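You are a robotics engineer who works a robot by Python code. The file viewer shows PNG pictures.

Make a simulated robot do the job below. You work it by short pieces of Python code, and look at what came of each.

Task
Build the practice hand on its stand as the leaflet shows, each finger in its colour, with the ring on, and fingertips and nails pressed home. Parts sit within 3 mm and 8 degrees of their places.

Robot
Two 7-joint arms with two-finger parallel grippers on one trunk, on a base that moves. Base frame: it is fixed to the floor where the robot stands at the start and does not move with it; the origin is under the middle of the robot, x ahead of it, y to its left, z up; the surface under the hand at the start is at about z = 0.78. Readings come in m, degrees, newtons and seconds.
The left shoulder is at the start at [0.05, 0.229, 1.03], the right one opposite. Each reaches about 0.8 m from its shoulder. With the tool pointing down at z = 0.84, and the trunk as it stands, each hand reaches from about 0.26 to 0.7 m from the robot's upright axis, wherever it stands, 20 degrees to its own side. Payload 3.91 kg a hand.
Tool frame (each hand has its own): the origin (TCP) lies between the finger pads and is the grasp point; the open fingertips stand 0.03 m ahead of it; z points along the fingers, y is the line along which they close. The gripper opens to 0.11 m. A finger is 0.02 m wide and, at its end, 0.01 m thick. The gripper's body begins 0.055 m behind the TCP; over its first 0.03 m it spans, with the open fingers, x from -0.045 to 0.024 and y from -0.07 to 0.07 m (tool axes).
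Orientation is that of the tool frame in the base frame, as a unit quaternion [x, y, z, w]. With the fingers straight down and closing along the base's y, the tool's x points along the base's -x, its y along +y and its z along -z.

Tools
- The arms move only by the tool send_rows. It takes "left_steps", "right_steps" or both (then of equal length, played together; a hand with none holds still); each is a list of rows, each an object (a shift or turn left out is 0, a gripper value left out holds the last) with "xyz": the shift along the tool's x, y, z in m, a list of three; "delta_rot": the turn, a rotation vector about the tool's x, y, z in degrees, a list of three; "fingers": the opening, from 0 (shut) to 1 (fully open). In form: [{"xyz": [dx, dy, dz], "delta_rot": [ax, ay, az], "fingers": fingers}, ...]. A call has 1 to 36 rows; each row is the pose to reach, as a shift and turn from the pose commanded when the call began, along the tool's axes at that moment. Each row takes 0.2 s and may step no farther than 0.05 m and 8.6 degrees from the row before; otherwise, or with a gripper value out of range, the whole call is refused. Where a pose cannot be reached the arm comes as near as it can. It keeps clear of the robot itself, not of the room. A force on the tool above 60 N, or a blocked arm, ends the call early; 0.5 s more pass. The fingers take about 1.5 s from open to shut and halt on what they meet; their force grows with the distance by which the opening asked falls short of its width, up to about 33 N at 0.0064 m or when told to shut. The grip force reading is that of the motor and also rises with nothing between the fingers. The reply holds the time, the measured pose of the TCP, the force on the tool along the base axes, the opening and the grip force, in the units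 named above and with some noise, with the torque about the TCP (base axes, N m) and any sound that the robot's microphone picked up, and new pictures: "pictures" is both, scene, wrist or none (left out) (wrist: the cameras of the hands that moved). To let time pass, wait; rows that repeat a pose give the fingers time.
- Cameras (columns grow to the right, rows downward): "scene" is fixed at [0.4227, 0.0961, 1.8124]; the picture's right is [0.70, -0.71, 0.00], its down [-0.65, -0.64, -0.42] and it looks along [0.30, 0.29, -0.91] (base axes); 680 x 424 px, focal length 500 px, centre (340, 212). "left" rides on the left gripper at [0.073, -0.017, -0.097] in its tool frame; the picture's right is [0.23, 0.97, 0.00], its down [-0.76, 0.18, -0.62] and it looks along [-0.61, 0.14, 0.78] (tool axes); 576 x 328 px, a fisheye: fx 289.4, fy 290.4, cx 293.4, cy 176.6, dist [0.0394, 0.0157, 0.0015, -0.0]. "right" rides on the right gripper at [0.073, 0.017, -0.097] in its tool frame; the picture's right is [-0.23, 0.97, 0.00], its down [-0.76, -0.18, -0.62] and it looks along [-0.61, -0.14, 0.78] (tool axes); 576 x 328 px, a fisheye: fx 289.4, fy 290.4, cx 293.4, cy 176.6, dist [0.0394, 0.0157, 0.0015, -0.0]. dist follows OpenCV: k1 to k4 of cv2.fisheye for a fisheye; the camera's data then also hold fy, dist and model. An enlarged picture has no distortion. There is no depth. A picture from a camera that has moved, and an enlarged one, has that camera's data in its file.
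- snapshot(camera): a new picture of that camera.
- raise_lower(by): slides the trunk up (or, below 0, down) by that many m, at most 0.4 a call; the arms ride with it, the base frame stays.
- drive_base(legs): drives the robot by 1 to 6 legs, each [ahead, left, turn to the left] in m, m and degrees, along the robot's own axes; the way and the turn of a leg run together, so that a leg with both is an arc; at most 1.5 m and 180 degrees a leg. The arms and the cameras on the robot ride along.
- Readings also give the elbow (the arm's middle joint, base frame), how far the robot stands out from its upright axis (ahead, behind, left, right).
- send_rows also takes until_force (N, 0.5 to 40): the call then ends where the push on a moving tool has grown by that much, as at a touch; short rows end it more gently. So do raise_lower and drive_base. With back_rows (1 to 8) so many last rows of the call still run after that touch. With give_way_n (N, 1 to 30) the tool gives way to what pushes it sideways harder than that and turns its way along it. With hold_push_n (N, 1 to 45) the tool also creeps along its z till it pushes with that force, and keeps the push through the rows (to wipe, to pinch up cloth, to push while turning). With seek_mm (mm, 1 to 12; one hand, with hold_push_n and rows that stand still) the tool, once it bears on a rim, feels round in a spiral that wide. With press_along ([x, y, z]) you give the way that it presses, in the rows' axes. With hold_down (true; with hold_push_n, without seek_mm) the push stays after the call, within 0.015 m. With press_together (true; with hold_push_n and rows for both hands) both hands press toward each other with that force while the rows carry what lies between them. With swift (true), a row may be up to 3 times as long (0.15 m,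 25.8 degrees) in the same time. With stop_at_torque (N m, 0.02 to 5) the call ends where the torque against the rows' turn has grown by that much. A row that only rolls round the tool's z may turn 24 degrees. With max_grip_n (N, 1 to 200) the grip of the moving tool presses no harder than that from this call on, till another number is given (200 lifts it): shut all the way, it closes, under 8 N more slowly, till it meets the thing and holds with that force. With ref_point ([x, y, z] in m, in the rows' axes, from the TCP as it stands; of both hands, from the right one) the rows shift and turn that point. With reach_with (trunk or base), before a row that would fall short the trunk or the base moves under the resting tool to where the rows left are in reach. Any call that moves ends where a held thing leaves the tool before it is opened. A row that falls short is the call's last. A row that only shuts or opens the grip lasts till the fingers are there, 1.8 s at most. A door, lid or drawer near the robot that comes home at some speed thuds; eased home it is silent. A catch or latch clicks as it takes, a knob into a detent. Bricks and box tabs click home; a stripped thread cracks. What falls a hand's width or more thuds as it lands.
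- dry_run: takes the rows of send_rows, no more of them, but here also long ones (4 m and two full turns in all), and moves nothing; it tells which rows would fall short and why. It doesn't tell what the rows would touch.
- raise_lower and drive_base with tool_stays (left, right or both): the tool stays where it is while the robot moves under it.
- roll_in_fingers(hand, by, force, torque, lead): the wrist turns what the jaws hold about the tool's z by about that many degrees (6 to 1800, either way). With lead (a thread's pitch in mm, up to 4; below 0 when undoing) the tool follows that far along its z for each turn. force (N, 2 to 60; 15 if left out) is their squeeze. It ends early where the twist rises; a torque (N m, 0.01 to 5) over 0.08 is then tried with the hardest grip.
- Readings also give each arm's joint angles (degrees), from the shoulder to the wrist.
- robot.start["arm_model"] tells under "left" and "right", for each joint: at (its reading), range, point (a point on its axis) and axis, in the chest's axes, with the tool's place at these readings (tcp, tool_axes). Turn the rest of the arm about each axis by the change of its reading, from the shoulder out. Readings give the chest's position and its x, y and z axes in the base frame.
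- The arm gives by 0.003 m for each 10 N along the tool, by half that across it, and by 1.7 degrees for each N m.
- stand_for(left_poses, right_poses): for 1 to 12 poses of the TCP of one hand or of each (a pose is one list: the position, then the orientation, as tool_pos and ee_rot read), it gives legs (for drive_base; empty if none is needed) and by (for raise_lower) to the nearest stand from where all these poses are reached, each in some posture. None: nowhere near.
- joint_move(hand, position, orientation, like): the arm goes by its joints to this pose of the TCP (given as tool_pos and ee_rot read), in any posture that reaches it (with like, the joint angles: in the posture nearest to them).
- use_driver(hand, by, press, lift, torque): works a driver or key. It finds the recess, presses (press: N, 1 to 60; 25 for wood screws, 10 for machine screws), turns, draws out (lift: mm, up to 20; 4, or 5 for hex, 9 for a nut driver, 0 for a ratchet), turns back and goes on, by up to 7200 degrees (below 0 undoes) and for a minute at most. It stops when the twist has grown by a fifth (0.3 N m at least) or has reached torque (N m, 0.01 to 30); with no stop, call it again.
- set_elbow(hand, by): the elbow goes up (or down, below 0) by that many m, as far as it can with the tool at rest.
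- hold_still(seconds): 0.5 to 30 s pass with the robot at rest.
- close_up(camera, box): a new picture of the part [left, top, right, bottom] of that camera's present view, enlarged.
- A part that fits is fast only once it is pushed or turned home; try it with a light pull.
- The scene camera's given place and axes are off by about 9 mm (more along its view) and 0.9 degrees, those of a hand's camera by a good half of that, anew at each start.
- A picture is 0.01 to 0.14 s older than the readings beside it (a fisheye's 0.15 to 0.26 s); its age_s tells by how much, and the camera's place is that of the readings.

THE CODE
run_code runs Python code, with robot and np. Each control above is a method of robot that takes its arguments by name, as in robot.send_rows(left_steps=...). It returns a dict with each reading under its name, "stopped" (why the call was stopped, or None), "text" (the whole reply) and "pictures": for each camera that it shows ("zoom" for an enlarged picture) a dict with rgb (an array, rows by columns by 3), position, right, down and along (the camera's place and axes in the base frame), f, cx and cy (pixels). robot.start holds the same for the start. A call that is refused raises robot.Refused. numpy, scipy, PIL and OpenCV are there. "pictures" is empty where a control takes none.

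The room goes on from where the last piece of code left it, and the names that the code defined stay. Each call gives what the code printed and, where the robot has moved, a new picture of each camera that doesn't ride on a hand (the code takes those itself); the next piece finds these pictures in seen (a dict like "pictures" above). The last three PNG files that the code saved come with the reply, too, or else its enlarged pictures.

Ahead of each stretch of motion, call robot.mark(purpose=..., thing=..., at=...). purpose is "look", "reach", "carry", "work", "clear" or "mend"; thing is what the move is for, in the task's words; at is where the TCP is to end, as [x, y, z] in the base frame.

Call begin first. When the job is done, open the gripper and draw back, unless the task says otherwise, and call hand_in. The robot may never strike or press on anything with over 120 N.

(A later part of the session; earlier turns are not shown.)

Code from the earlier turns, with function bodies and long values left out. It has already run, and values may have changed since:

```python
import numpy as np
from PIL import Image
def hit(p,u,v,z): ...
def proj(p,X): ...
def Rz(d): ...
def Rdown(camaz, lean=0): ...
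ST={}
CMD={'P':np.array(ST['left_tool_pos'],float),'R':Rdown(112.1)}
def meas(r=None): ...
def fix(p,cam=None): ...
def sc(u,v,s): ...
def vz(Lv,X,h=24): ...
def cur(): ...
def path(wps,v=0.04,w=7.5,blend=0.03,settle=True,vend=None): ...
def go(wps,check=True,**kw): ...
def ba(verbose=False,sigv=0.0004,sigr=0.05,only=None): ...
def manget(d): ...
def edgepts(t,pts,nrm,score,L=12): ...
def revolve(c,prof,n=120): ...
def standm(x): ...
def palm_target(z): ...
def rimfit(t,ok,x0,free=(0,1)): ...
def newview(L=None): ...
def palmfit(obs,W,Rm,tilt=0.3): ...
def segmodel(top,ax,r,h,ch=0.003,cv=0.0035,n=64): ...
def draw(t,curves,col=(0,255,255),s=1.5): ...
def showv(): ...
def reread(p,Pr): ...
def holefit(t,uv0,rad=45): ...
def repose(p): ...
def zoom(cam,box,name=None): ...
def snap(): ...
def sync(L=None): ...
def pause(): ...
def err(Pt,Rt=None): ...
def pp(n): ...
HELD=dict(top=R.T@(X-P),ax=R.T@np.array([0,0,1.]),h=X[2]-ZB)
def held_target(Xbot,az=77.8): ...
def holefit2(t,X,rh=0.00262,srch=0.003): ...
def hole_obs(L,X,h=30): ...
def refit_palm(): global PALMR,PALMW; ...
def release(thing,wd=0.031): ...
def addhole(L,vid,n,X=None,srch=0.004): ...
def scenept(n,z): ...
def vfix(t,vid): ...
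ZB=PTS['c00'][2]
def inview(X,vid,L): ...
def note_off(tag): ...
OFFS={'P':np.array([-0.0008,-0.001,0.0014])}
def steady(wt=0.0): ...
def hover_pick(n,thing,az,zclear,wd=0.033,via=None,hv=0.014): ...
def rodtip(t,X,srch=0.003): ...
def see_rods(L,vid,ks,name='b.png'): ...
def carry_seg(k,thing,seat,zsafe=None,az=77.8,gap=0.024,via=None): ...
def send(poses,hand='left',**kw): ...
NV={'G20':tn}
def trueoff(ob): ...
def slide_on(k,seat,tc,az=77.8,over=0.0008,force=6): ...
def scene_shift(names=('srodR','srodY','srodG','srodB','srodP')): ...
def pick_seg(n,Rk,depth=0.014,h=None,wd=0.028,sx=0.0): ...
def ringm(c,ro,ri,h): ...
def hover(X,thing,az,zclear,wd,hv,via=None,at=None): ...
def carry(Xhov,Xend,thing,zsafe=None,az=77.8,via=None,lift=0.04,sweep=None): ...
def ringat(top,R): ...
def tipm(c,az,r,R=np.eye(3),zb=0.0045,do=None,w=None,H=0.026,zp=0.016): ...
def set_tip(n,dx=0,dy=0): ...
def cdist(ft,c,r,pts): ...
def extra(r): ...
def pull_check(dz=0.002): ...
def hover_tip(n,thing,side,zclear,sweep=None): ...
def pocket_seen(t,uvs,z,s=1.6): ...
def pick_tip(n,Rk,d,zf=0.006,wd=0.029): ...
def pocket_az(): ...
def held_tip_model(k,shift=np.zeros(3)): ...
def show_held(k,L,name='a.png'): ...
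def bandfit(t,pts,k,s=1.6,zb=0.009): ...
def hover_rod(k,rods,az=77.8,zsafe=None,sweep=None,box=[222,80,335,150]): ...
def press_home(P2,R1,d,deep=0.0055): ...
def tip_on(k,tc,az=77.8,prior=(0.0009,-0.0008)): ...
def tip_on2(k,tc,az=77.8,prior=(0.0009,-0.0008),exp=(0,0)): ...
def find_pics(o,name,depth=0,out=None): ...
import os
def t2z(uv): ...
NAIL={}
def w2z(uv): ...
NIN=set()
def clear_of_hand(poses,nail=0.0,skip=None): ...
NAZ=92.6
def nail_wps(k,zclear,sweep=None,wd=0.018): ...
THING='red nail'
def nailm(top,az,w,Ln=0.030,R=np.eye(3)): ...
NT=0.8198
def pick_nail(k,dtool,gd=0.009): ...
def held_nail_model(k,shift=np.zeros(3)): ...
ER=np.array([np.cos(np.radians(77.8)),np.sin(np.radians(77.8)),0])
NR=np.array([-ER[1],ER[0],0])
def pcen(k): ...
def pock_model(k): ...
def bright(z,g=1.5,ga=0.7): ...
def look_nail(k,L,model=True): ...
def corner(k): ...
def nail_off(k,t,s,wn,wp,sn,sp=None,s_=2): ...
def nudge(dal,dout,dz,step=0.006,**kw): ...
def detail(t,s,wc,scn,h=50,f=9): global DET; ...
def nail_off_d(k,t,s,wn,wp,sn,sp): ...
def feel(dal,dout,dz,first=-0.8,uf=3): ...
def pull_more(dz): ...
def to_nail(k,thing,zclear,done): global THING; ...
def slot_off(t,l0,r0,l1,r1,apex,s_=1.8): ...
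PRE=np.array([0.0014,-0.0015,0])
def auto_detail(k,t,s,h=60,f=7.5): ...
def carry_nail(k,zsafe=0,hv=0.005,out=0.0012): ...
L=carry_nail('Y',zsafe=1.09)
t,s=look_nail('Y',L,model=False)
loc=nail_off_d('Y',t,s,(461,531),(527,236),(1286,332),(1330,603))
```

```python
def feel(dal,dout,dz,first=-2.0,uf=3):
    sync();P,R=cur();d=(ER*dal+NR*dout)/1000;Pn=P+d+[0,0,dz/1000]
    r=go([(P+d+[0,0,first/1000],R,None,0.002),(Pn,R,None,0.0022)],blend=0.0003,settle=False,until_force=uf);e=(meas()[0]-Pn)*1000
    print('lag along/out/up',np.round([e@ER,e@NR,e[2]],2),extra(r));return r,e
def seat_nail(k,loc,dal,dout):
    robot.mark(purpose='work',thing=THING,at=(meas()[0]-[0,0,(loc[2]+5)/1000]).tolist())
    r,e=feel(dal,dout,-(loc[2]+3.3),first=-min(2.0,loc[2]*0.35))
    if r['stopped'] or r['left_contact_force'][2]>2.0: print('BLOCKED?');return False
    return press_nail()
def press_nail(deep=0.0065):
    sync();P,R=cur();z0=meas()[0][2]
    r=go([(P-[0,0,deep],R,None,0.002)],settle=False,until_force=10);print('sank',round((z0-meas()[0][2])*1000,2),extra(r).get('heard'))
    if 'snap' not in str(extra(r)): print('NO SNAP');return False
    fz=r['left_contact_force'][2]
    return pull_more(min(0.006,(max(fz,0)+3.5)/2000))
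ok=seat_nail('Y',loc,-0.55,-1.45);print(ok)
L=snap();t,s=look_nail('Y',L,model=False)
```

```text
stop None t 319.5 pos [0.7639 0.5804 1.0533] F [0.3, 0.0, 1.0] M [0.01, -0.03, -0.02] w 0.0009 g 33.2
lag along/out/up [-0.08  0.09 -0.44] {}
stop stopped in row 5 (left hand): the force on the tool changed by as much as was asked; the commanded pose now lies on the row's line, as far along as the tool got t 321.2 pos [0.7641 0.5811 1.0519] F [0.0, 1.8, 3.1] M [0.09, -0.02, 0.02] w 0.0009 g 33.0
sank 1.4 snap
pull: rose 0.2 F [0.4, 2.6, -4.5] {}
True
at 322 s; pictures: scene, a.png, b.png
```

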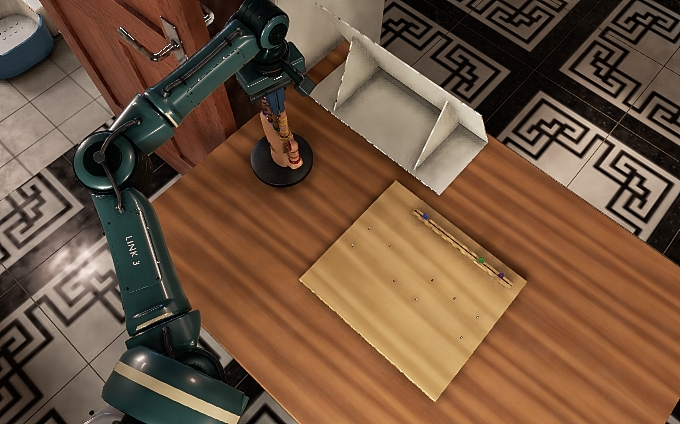

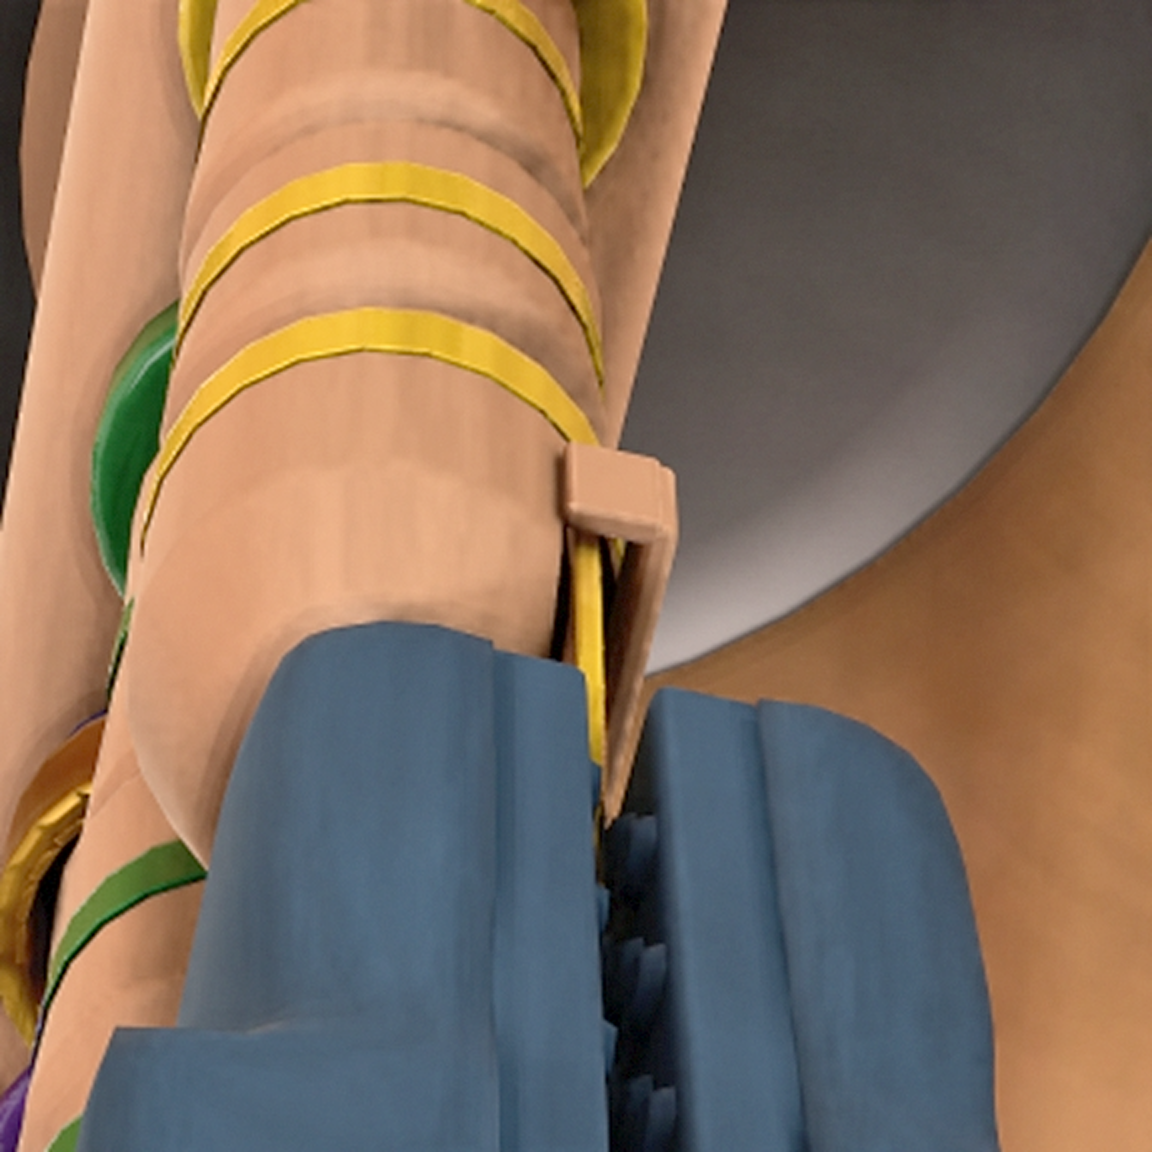

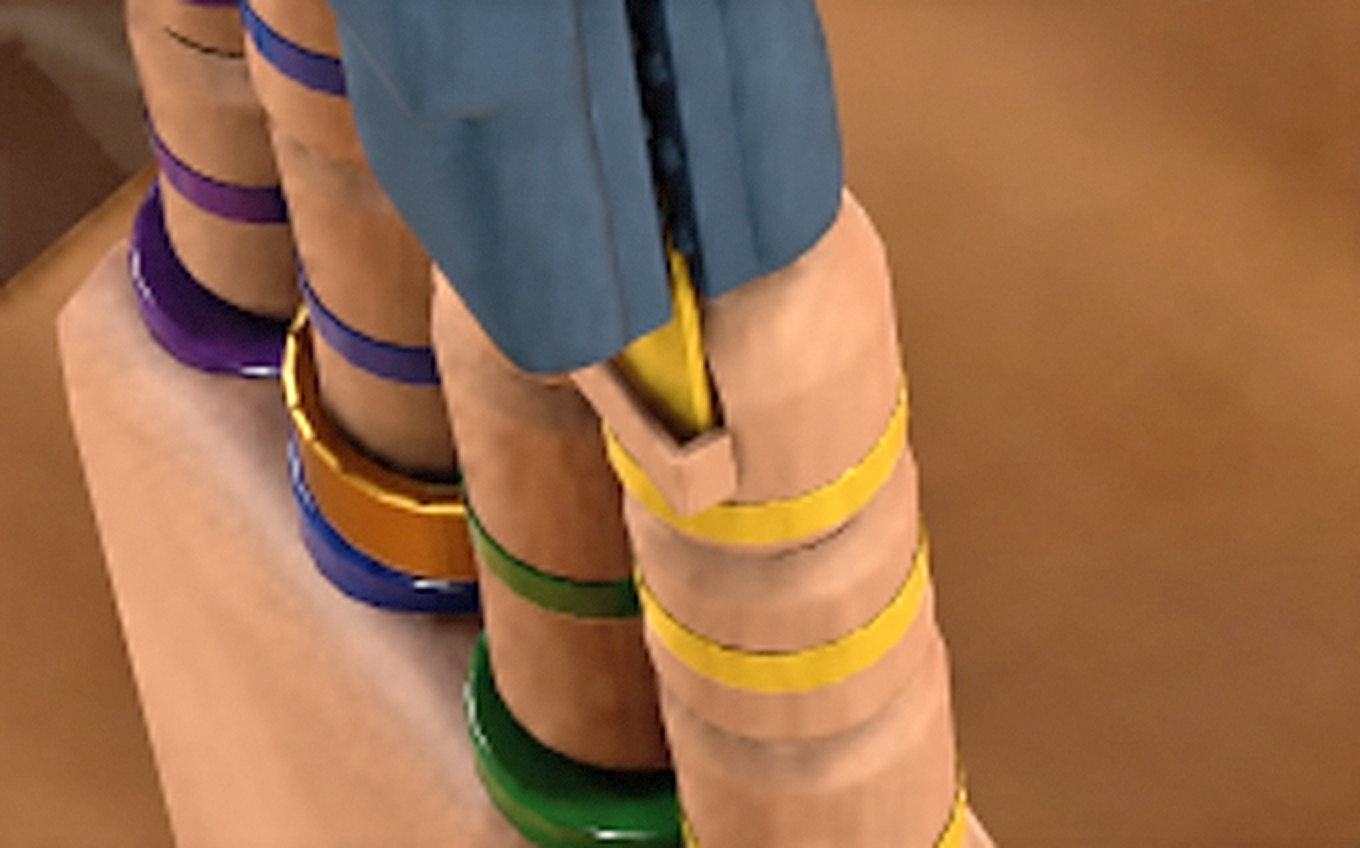

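```python
L,t=to_nail('G','green nail',1.088,'Y')
```

```text
stop None t 322.9 pos [0.7628 0.5795 1.0526] F [0.5, 0.9, 0.1] M [0.0, 0.02, 0.02] w 0.0117 g 0.1
26 (np.float64(3.2), (0, 'G')) [[0.0, 0.0, 0.0], [0.003, -0.011, 0.015], [0.01, -0.033, 0.009], [0.017, -0.054, 0.002], [0.023, -0.076, -0.004]]
Traceback (most recent call last):
  File "code147", line 1, in <module>
    L,t=to_nail('G','green nail',1.088,'Y')
        ~~~~~~~^^^^^^^^^^^^^^^^^^^^^^^^^^^^
  File "code141", line 5, in to_nail
    cl=clear_of_hand(ps,skip=done);print(len(ps),cl,[ (p[0]-ps[0][0]).round(3).tolist() for p in ps[:5]]);assert cl[0]>4
                                                                                                                 ^^^^^^^
AssertionError
at 323 s; pictures: scene
```

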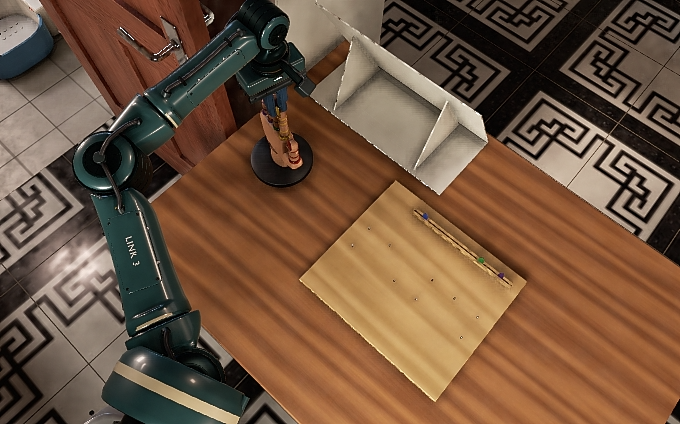

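```python
def to_nail(k,thing,zclear,done,rel=True):
    global THING
    if rel: release(THING,0.012)
    NIN.add(done);steady();THING=thing
    wps,Hv,Rk=nail_wps(k,zclear,sweep=175.2,wd=0.016);ps=path(wps,blend=0.015,settle=False,w=8.0)
    cl=clear_of_hand(ps,skip=done);print(len(ps),cl,[ (p[0]-CMD['P']).round(3).tolist() for p in ps[:5]]);assert cl[0]>5 or (cl[1][0]==0 and cl[0]>2)
    robot.mark(purpose='reach',thing=THING,at=(Hv-[0,0,0.017]).tolist())
    go(wps,blend=0.015,settle=False,w=8.0);L,vid=pause();note_off('nailhover');print(ST['left_joint angles'])
    X=np.r_[NAIL[k]['m'][:2]+[0.0001,0.0003],NT];t=vz(L,X-[0,0,0.012],28);NV[k+'h']=t
    Image.fromarray(draw(t,nailm(X,NAZ,NAIL[k]['w']-0.0004,Ln=0.031),s=1.8)).save('a.png')
    s=zoom('scene',[222,80,335,175],'b.png')
    return L,t
L,t=to_nail('G','green nail',1.088,'Y',rel=False)
```

```text
26 (np.float64(3.2), (0, 'G')) [[0.0, 0.0, 0.015], [0.003, -0.011, 0.03], [0.01, -0.033, 0.023], [0.017, -0.054, 0.017], [0.023, -0.076, 0.011]]
stop None t 328.6 pos [0.903  0.1238 0.8566] F [0.1, -0.3, -0.8] M [0.01, 0.03, -0.01] w 0.0154 g 0.0
nailhover off [-0.57 -2.17 -0.2 ]
[62.3, 71.7, -60.5, 44.4, 82.2, -85.9, -48.9]
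at 329 s; pictures: scene, a.png, b.png
```

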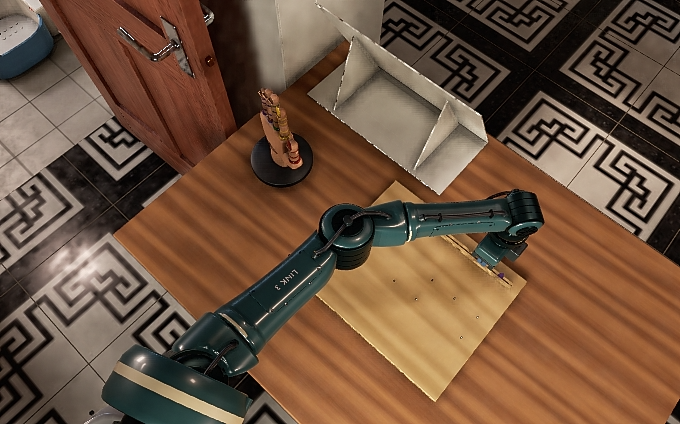

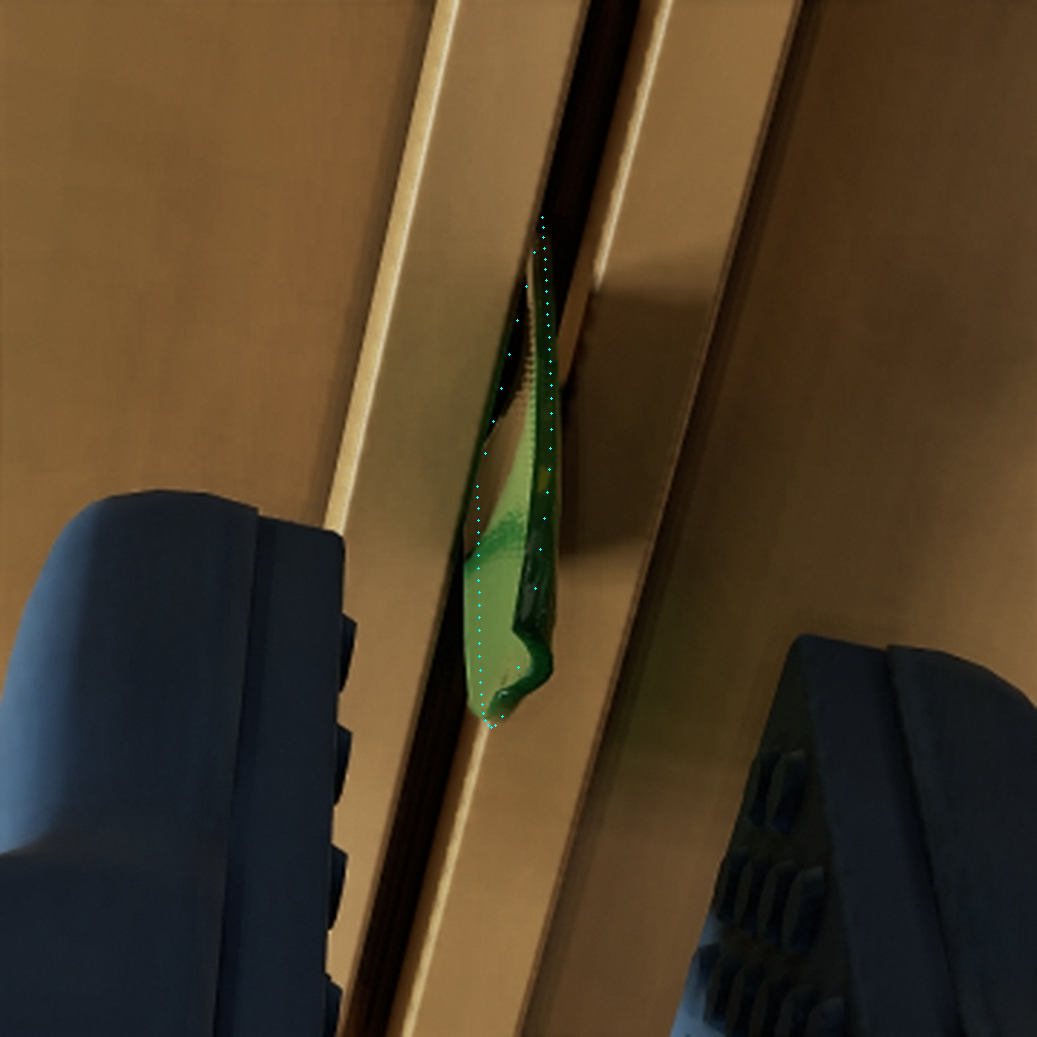

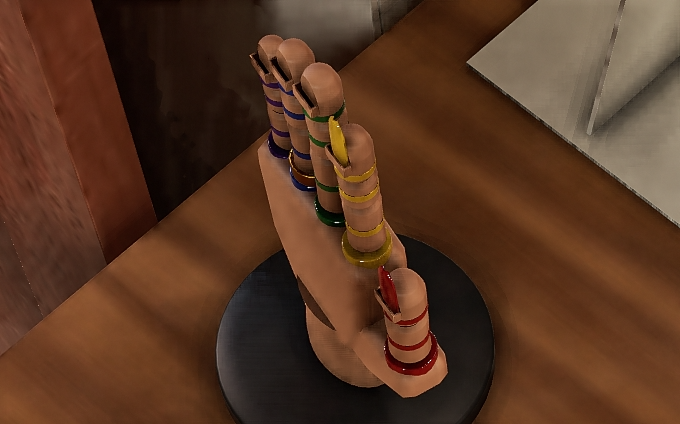

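```python
dt=slot_off(t,(589,0),(657,0),(340,1036),(400,1036),(540,665))
L=pick_nail('G',dt,gd=0.0085)
m,b=held_nail_model('G');t=vz(L,b+[0,0,0.012],26);Image.fromarray(draw(t,m,s=1.8)).save('a.png')
```

```text
slot y 0.43 yaw -0.39 apex x 1.51
stop None t 330.1 pos [0.9023 0.1261 0.8413] F [-0.9, -0.5, 0.1] M [0.0, 0.0, 0.0] w 0.0107 g 0.1
err mm [-1.07  0.87  1.  ] in tool [ 0.91 -1.03 -1.  ] [-0.16 -0.   -0.17]
pick off [-1.63 -1.3   0.8 ]
stop None t 330.9 pos [0.9023 0.1261 0.8413] F [0.3, -0.3, -0.1] M [0.0, -0.06, 0.02] w 0.001 g 32.9
{'top': array([-0.0001,  0.    ,  0.0215]), 'ax': array([-0.0028,  0.    , -1.    ]), 'h': 0.031}
at 331 s; pictures: scene, a.png
```

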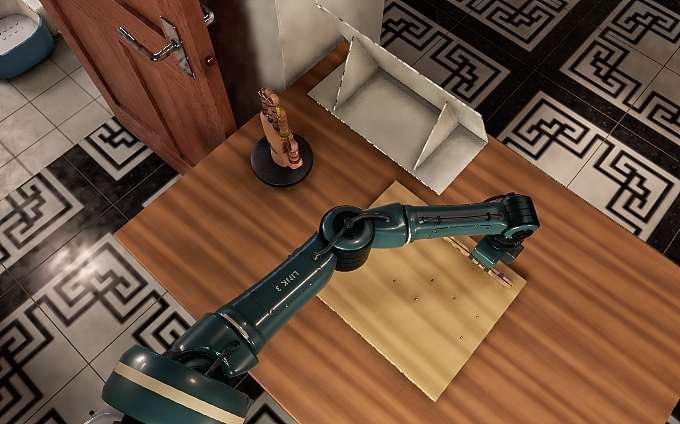

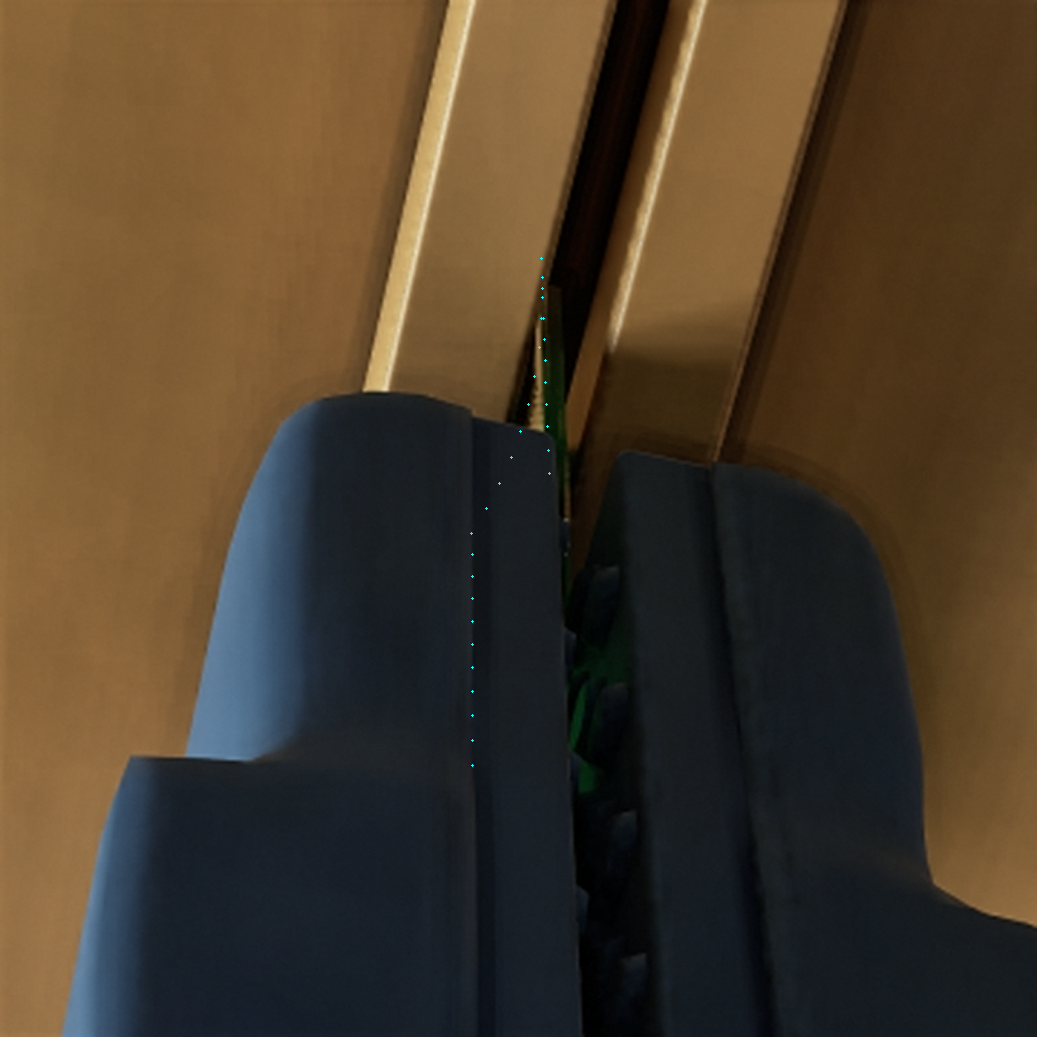

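```python
def held_x(k,t,uv,s_=1.8):
    P,R=meas();c_=R.T@(hit(fix(t),*sc(*uv,s_),ZB)-P);dx=c_[0]-(NAIL[k]['w']-0.0005)/2-HELD['top'][0];HELD['top'][0]+=dx;print('corner',c_*1000,HELD)
held_x('G',t,(555,287))
L=carry_nail('G',zsafe=1.105);t,s=look_nail('G',L,model=False);auto_detail('G',t,s)
```

```text
corner [ 5.3038  0.375  52.5191] {'top': array([-0.0011,  0.    ,  0.0215]), 'ax': array([-0.0028,  0.    , -1.    ]), 'h': 0.031}
31 (np.float64(8.6), (29, 'Y')) [[15.1, -51.2, 24.2], [8.3, -27.7, 25.0], [1.6, -4.2, 25.8], [0.2, 0.5, 16.5], [0.2, 0.5, 8.8], [0.2, 0.5, 2.9], [0.2, 0.5, 0.0]]
stop None t 337.4 pos [0.7671 0.6015 1.082 ] F [0.1, -0.9, -0.3] M [-0.01, -0.03, -0.02] w 0.001 g 32.6
err mm [ 0.69 -2.59  1.39] in tool [ 2.38 -1.22 -1.39] [-0.03  0.09  0.18]
hov off [ 0.49 -3.09  1.39]
[69.5, 138.0, -68.4, 60.8, 99.7, -103.7, 72.7] [0.4, 0.1, 0.3]
at 338 s; pictures: scene, a.png, b.png, c.png
```

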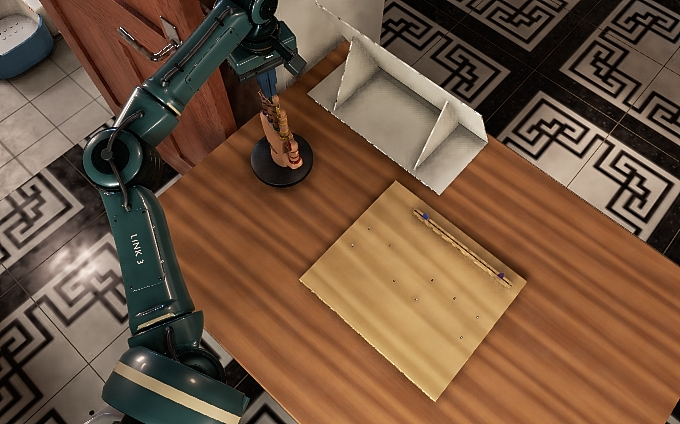

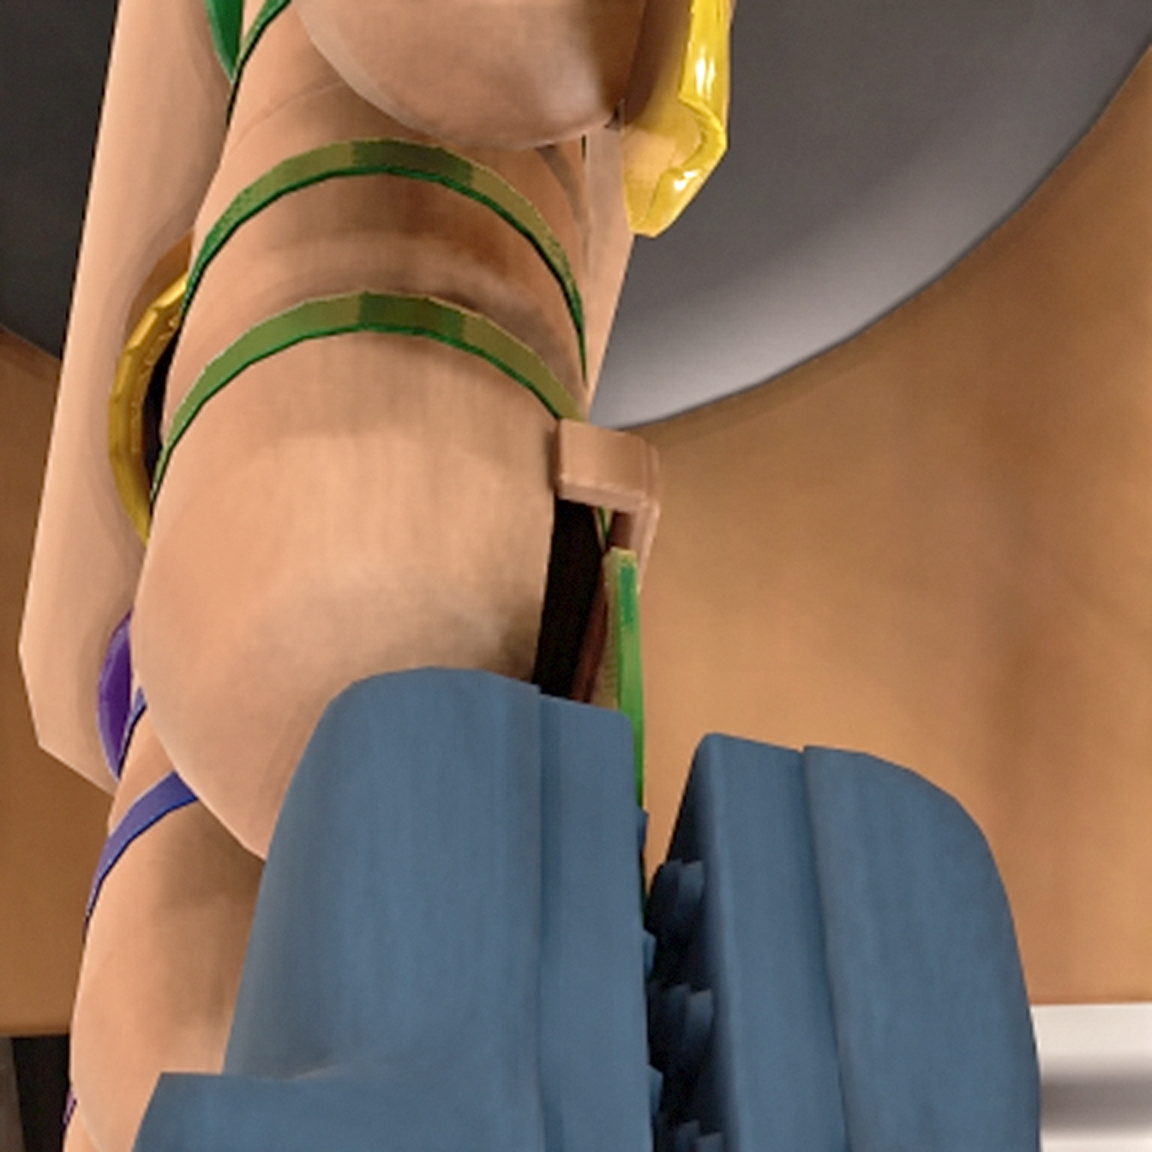

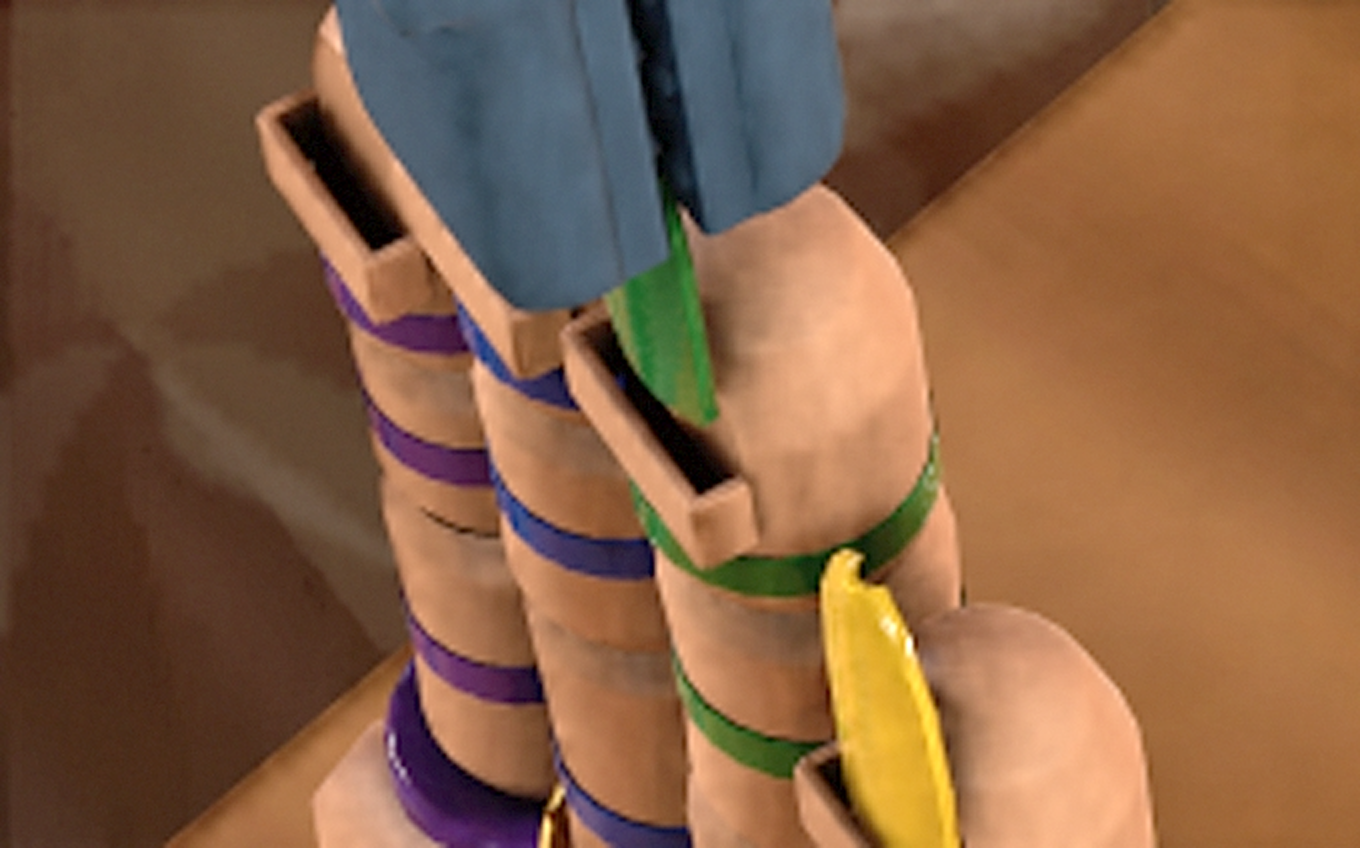

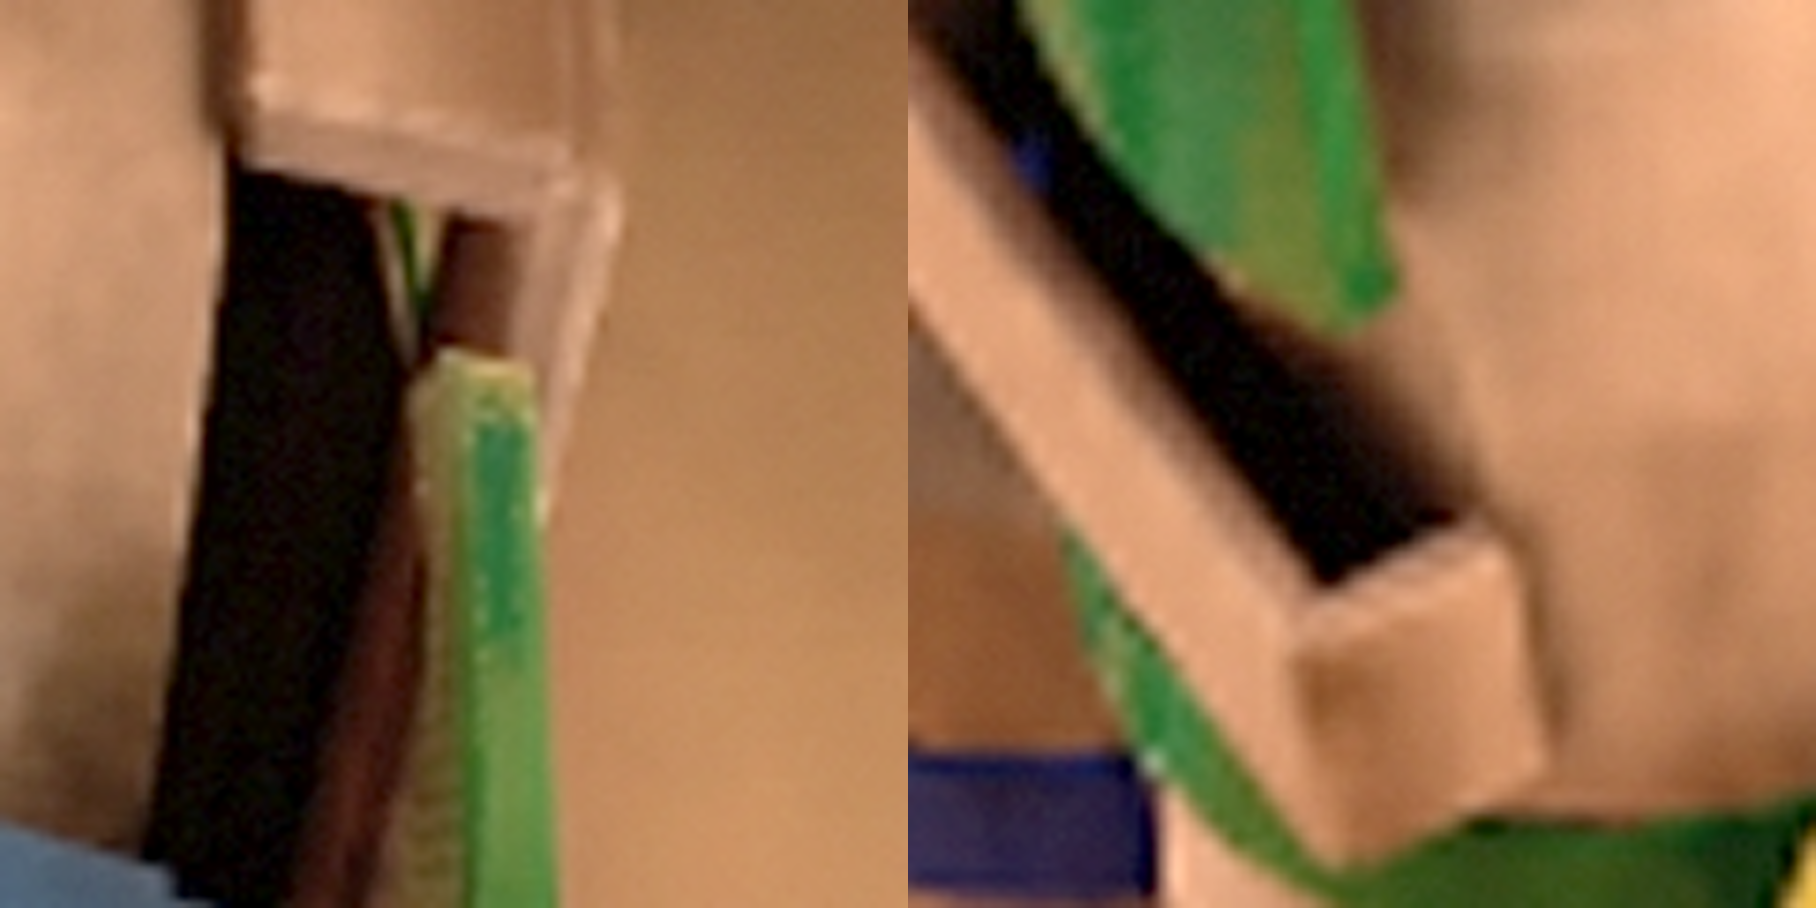

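```python
loc=nail_off_d('G',t,s,(490,358),(540,228),(1376,318),(1328,603))
```

```text
true-read [ 1.33 -1.09  0.  ] true-CMD [ 1.82 -4.17  1.39] res 0.19 corner in tool [ 6.   -0.06 50.44] 
nail corner from pocket corner (along, out, up) [-1.82 -1.05  8.47] want (0.45,-1.7)
   wrist at model z [-1.13 -0.92  6.39]
   scene at model z [-0.15 -1.56  6.39]
at 338 s; pictures: none, as the robot has not moved
```

```python
nudge(1.5,-0.55,-4.8,step=0.003)
L,vid=pause();note_off('low');t,s=look_nail('G',L,model=False);auto_detail('G',t,s);Image.open('c.png').save('a.png');os.remove('b.png');os.remove('c.png')
```

```text
stop None t 338.8 pos [0.7682 0.6041 1.0761] F [0.4, 0.9, 0.0] M [-0.01, -0.02, 0.0] w 0.001 g 33.1
lag along/out/up [ 1.29 -0.07 -1.3 ] {}
low off [ 0.74 -1.94  0.09]
at 339 s; pictures: scene, a.png
```

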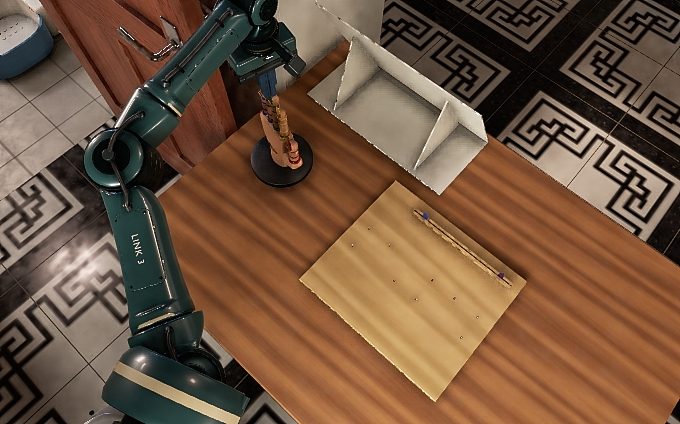

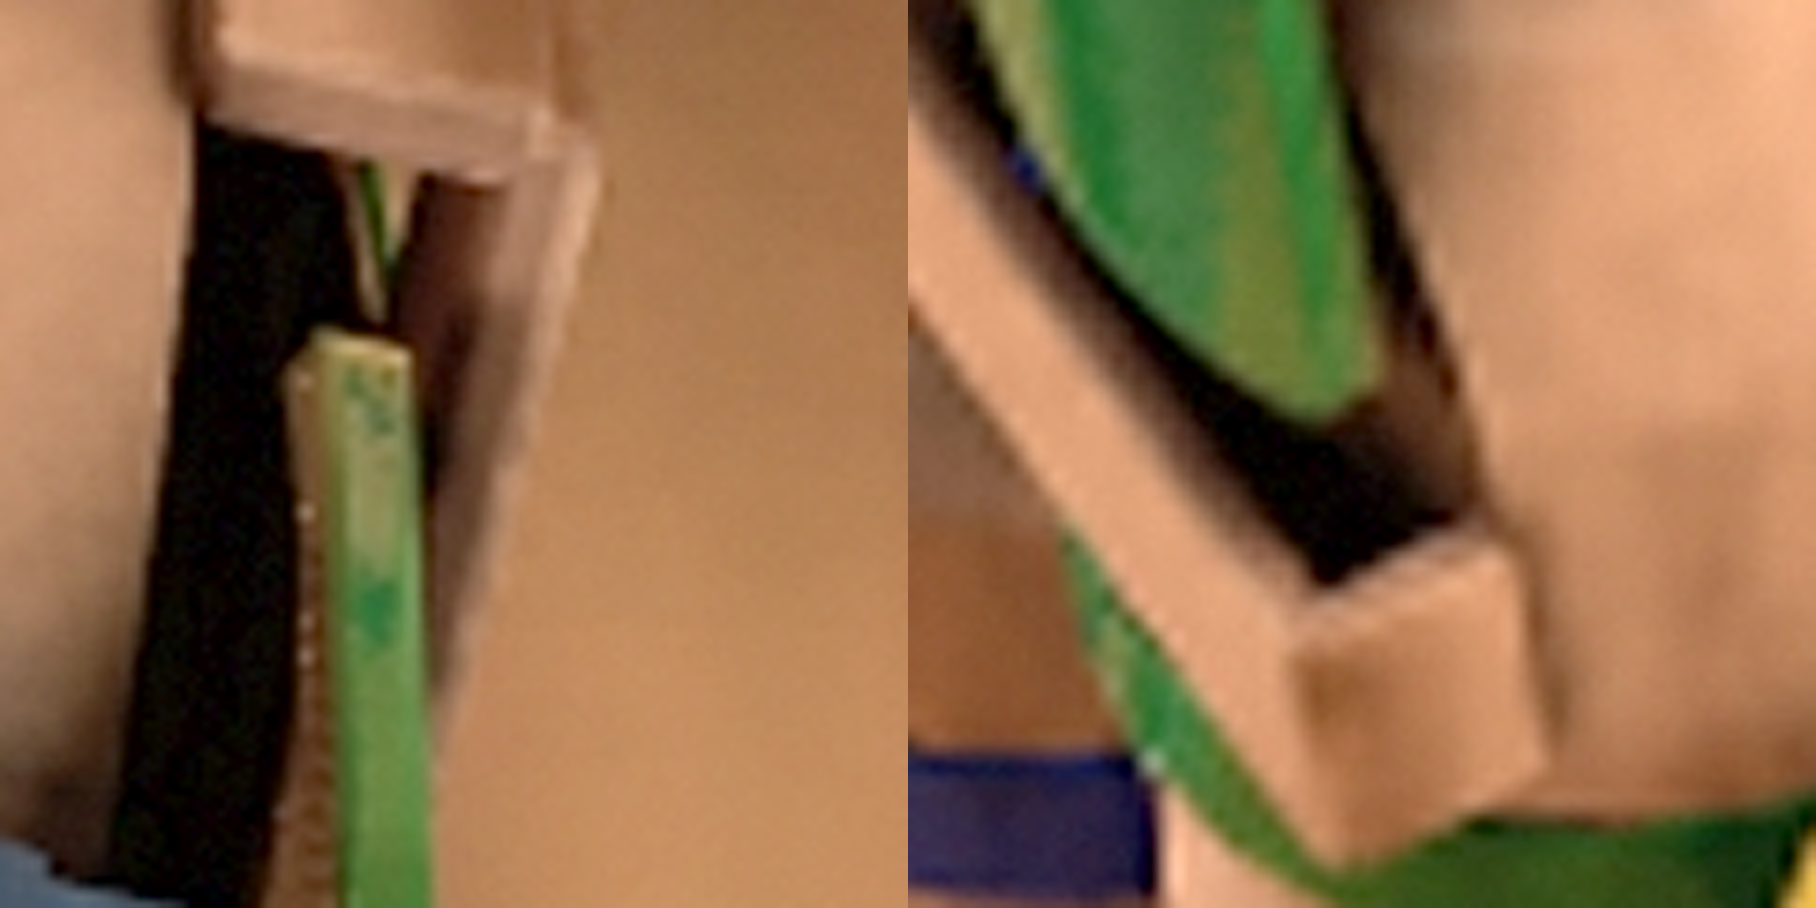

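```python
loc=nail_off_d('G',t,s,(366,335),(513,189),(1350,406),(1328,603))
```

```text
true-read [ 1.01 -0.82  0.  ] true-CMD [ 1.74 -2.75  0.09] res 0.17 corner in tool [ 6.42 -0.17 49.55] 
nail corner from pocket corner (along, out, up) [ 0.63 -1.34  3.26] want (0.45,-1.7)
   wrist at model z [ 1.7  -1.09  0.29]
   scene at model z [ 2.91 -2.11  0.29]
at 339 s; pictures: none, as the robot has not moved
```

```python
ok=seat_nail('G',loc,-0.35,-0.4);print(ok)
L=snap();t,s=look_nail('G',L,model=False)
```

```text
stop stopped in row 5 (left hand): the force on the tool changed by as much as was asked; the commanded pose now lies on the row's line, as far along as the tool got t 341.1 pos [0.77   0.6042 1.0693] F [-0.2, 0.9, -1.5] M [0.07, -0.01, -0.01] w 0.001 g 33.1
lag along/out/up [ 0.95 -1.41 -0.24] {'heard': 'snap', 'stopped in row 5 (left hand)': "the force on the tool changed by as much as was asked; the commanded pose now lies on the row's line, as far along as the tool got"}
BLOCKED?
False
at 341 s; pictures: scene, a.png, b.png
```

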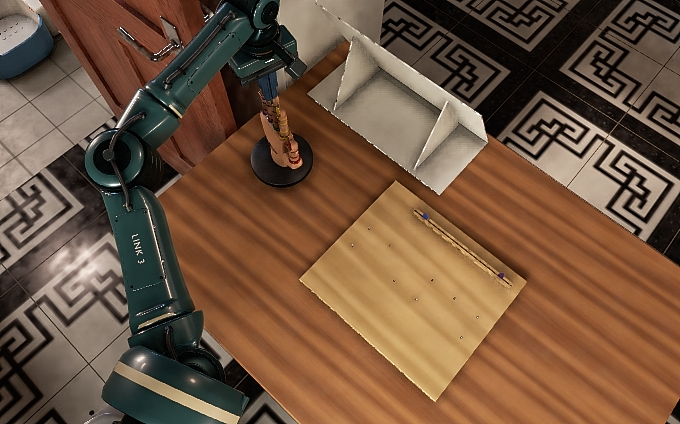

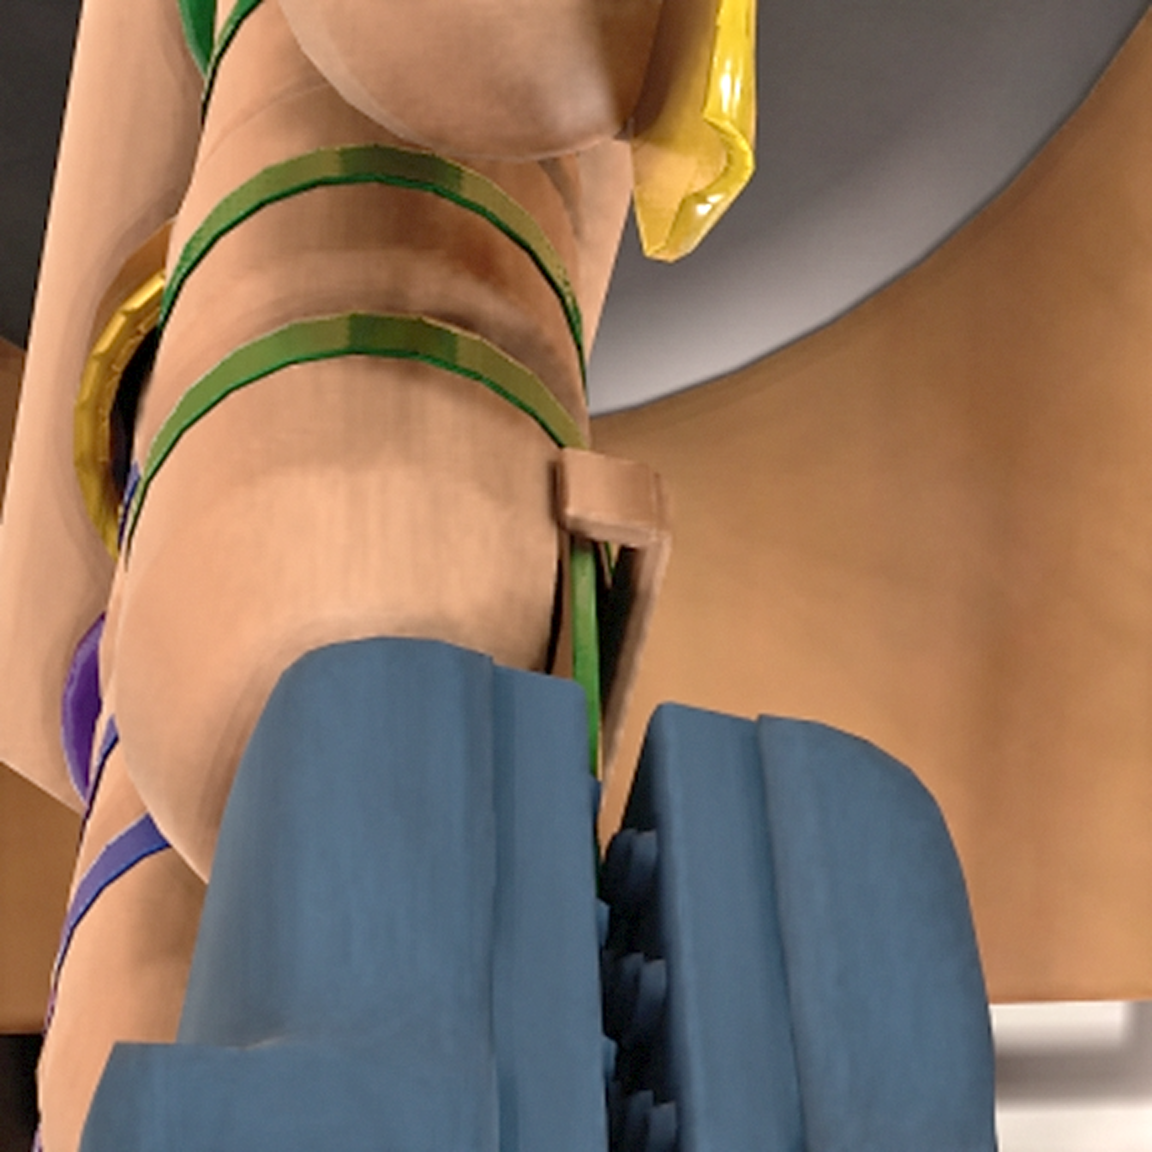

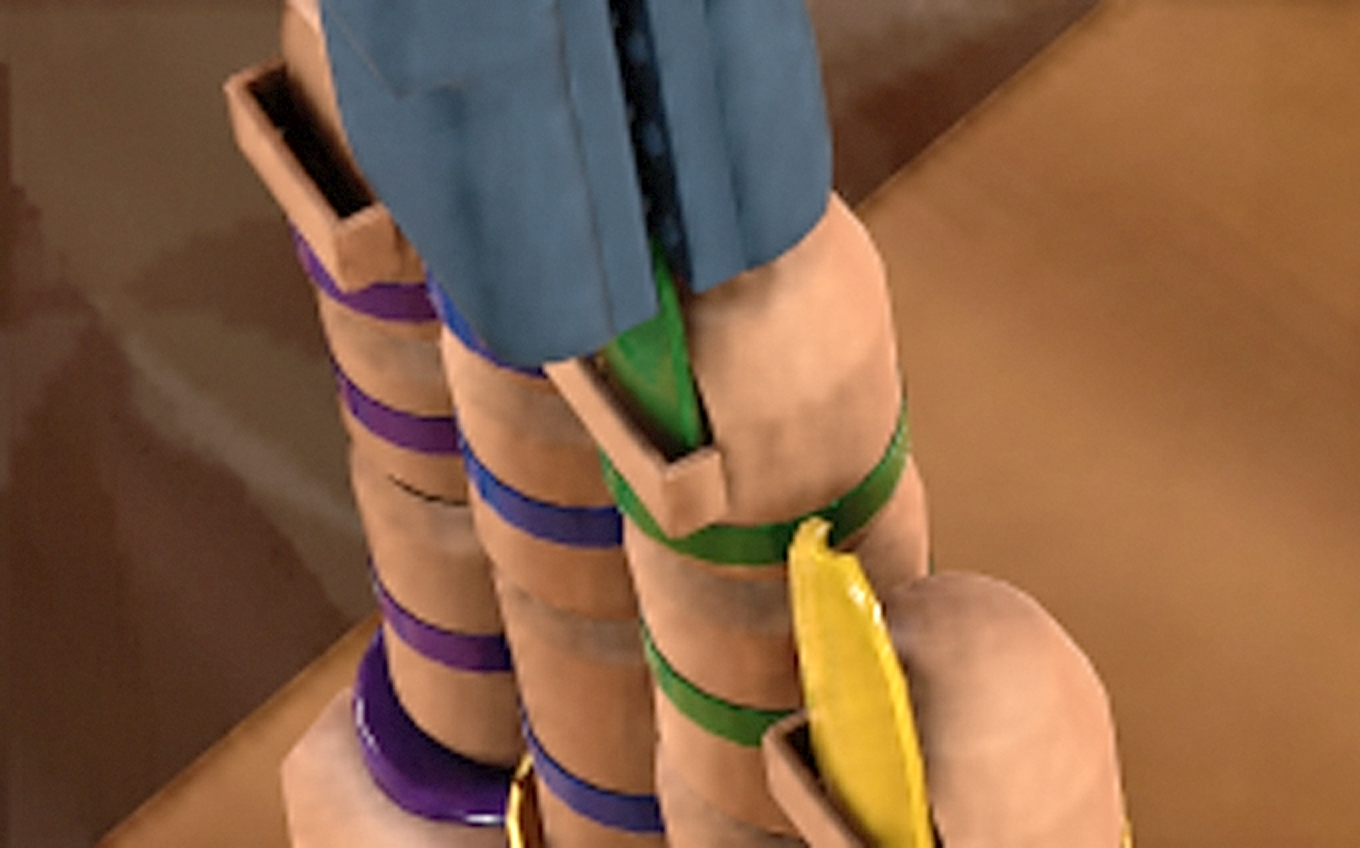

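```python
print(pull_more(0.0014))
```

```text
pull: rose 0.0 F [-0.1, 1.8, -2.3] {}
True
at 342 s; pictures: scene
```

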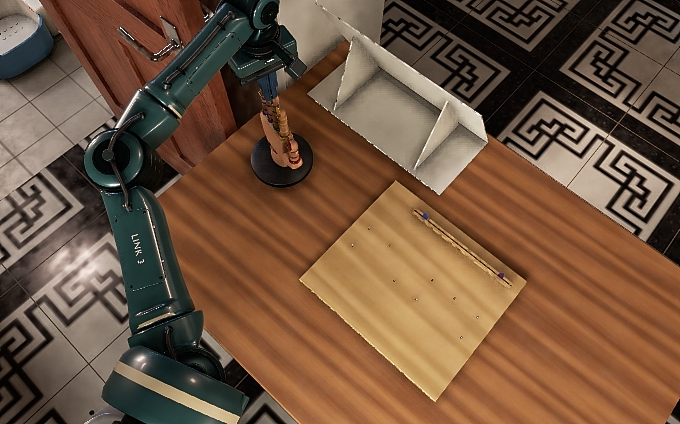

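```python
fs=fix(seen['scene'])
for nm,uv,z in [('base corner',(438,194),0.783),('base far corner',(309,93),0.783),('support foot',(415,170),0.783),('support top',(447,103),1.02),('top corner',(487,143),1.027)]:
    print(nm,hit(fs,*uv,z).round(3))
s=zoom('scene',[380,90,500,230],'a.png')
```

```text
base corner [0.97  0.296 0.783]
base far corner [0.957 0.708 0.783]
support foot [0.98  0.374 0.783]
support top [1.009 0.366 1.02 ]
top corner [0.987 0.254 1.027]
at 342 s; pictures: a.png
```

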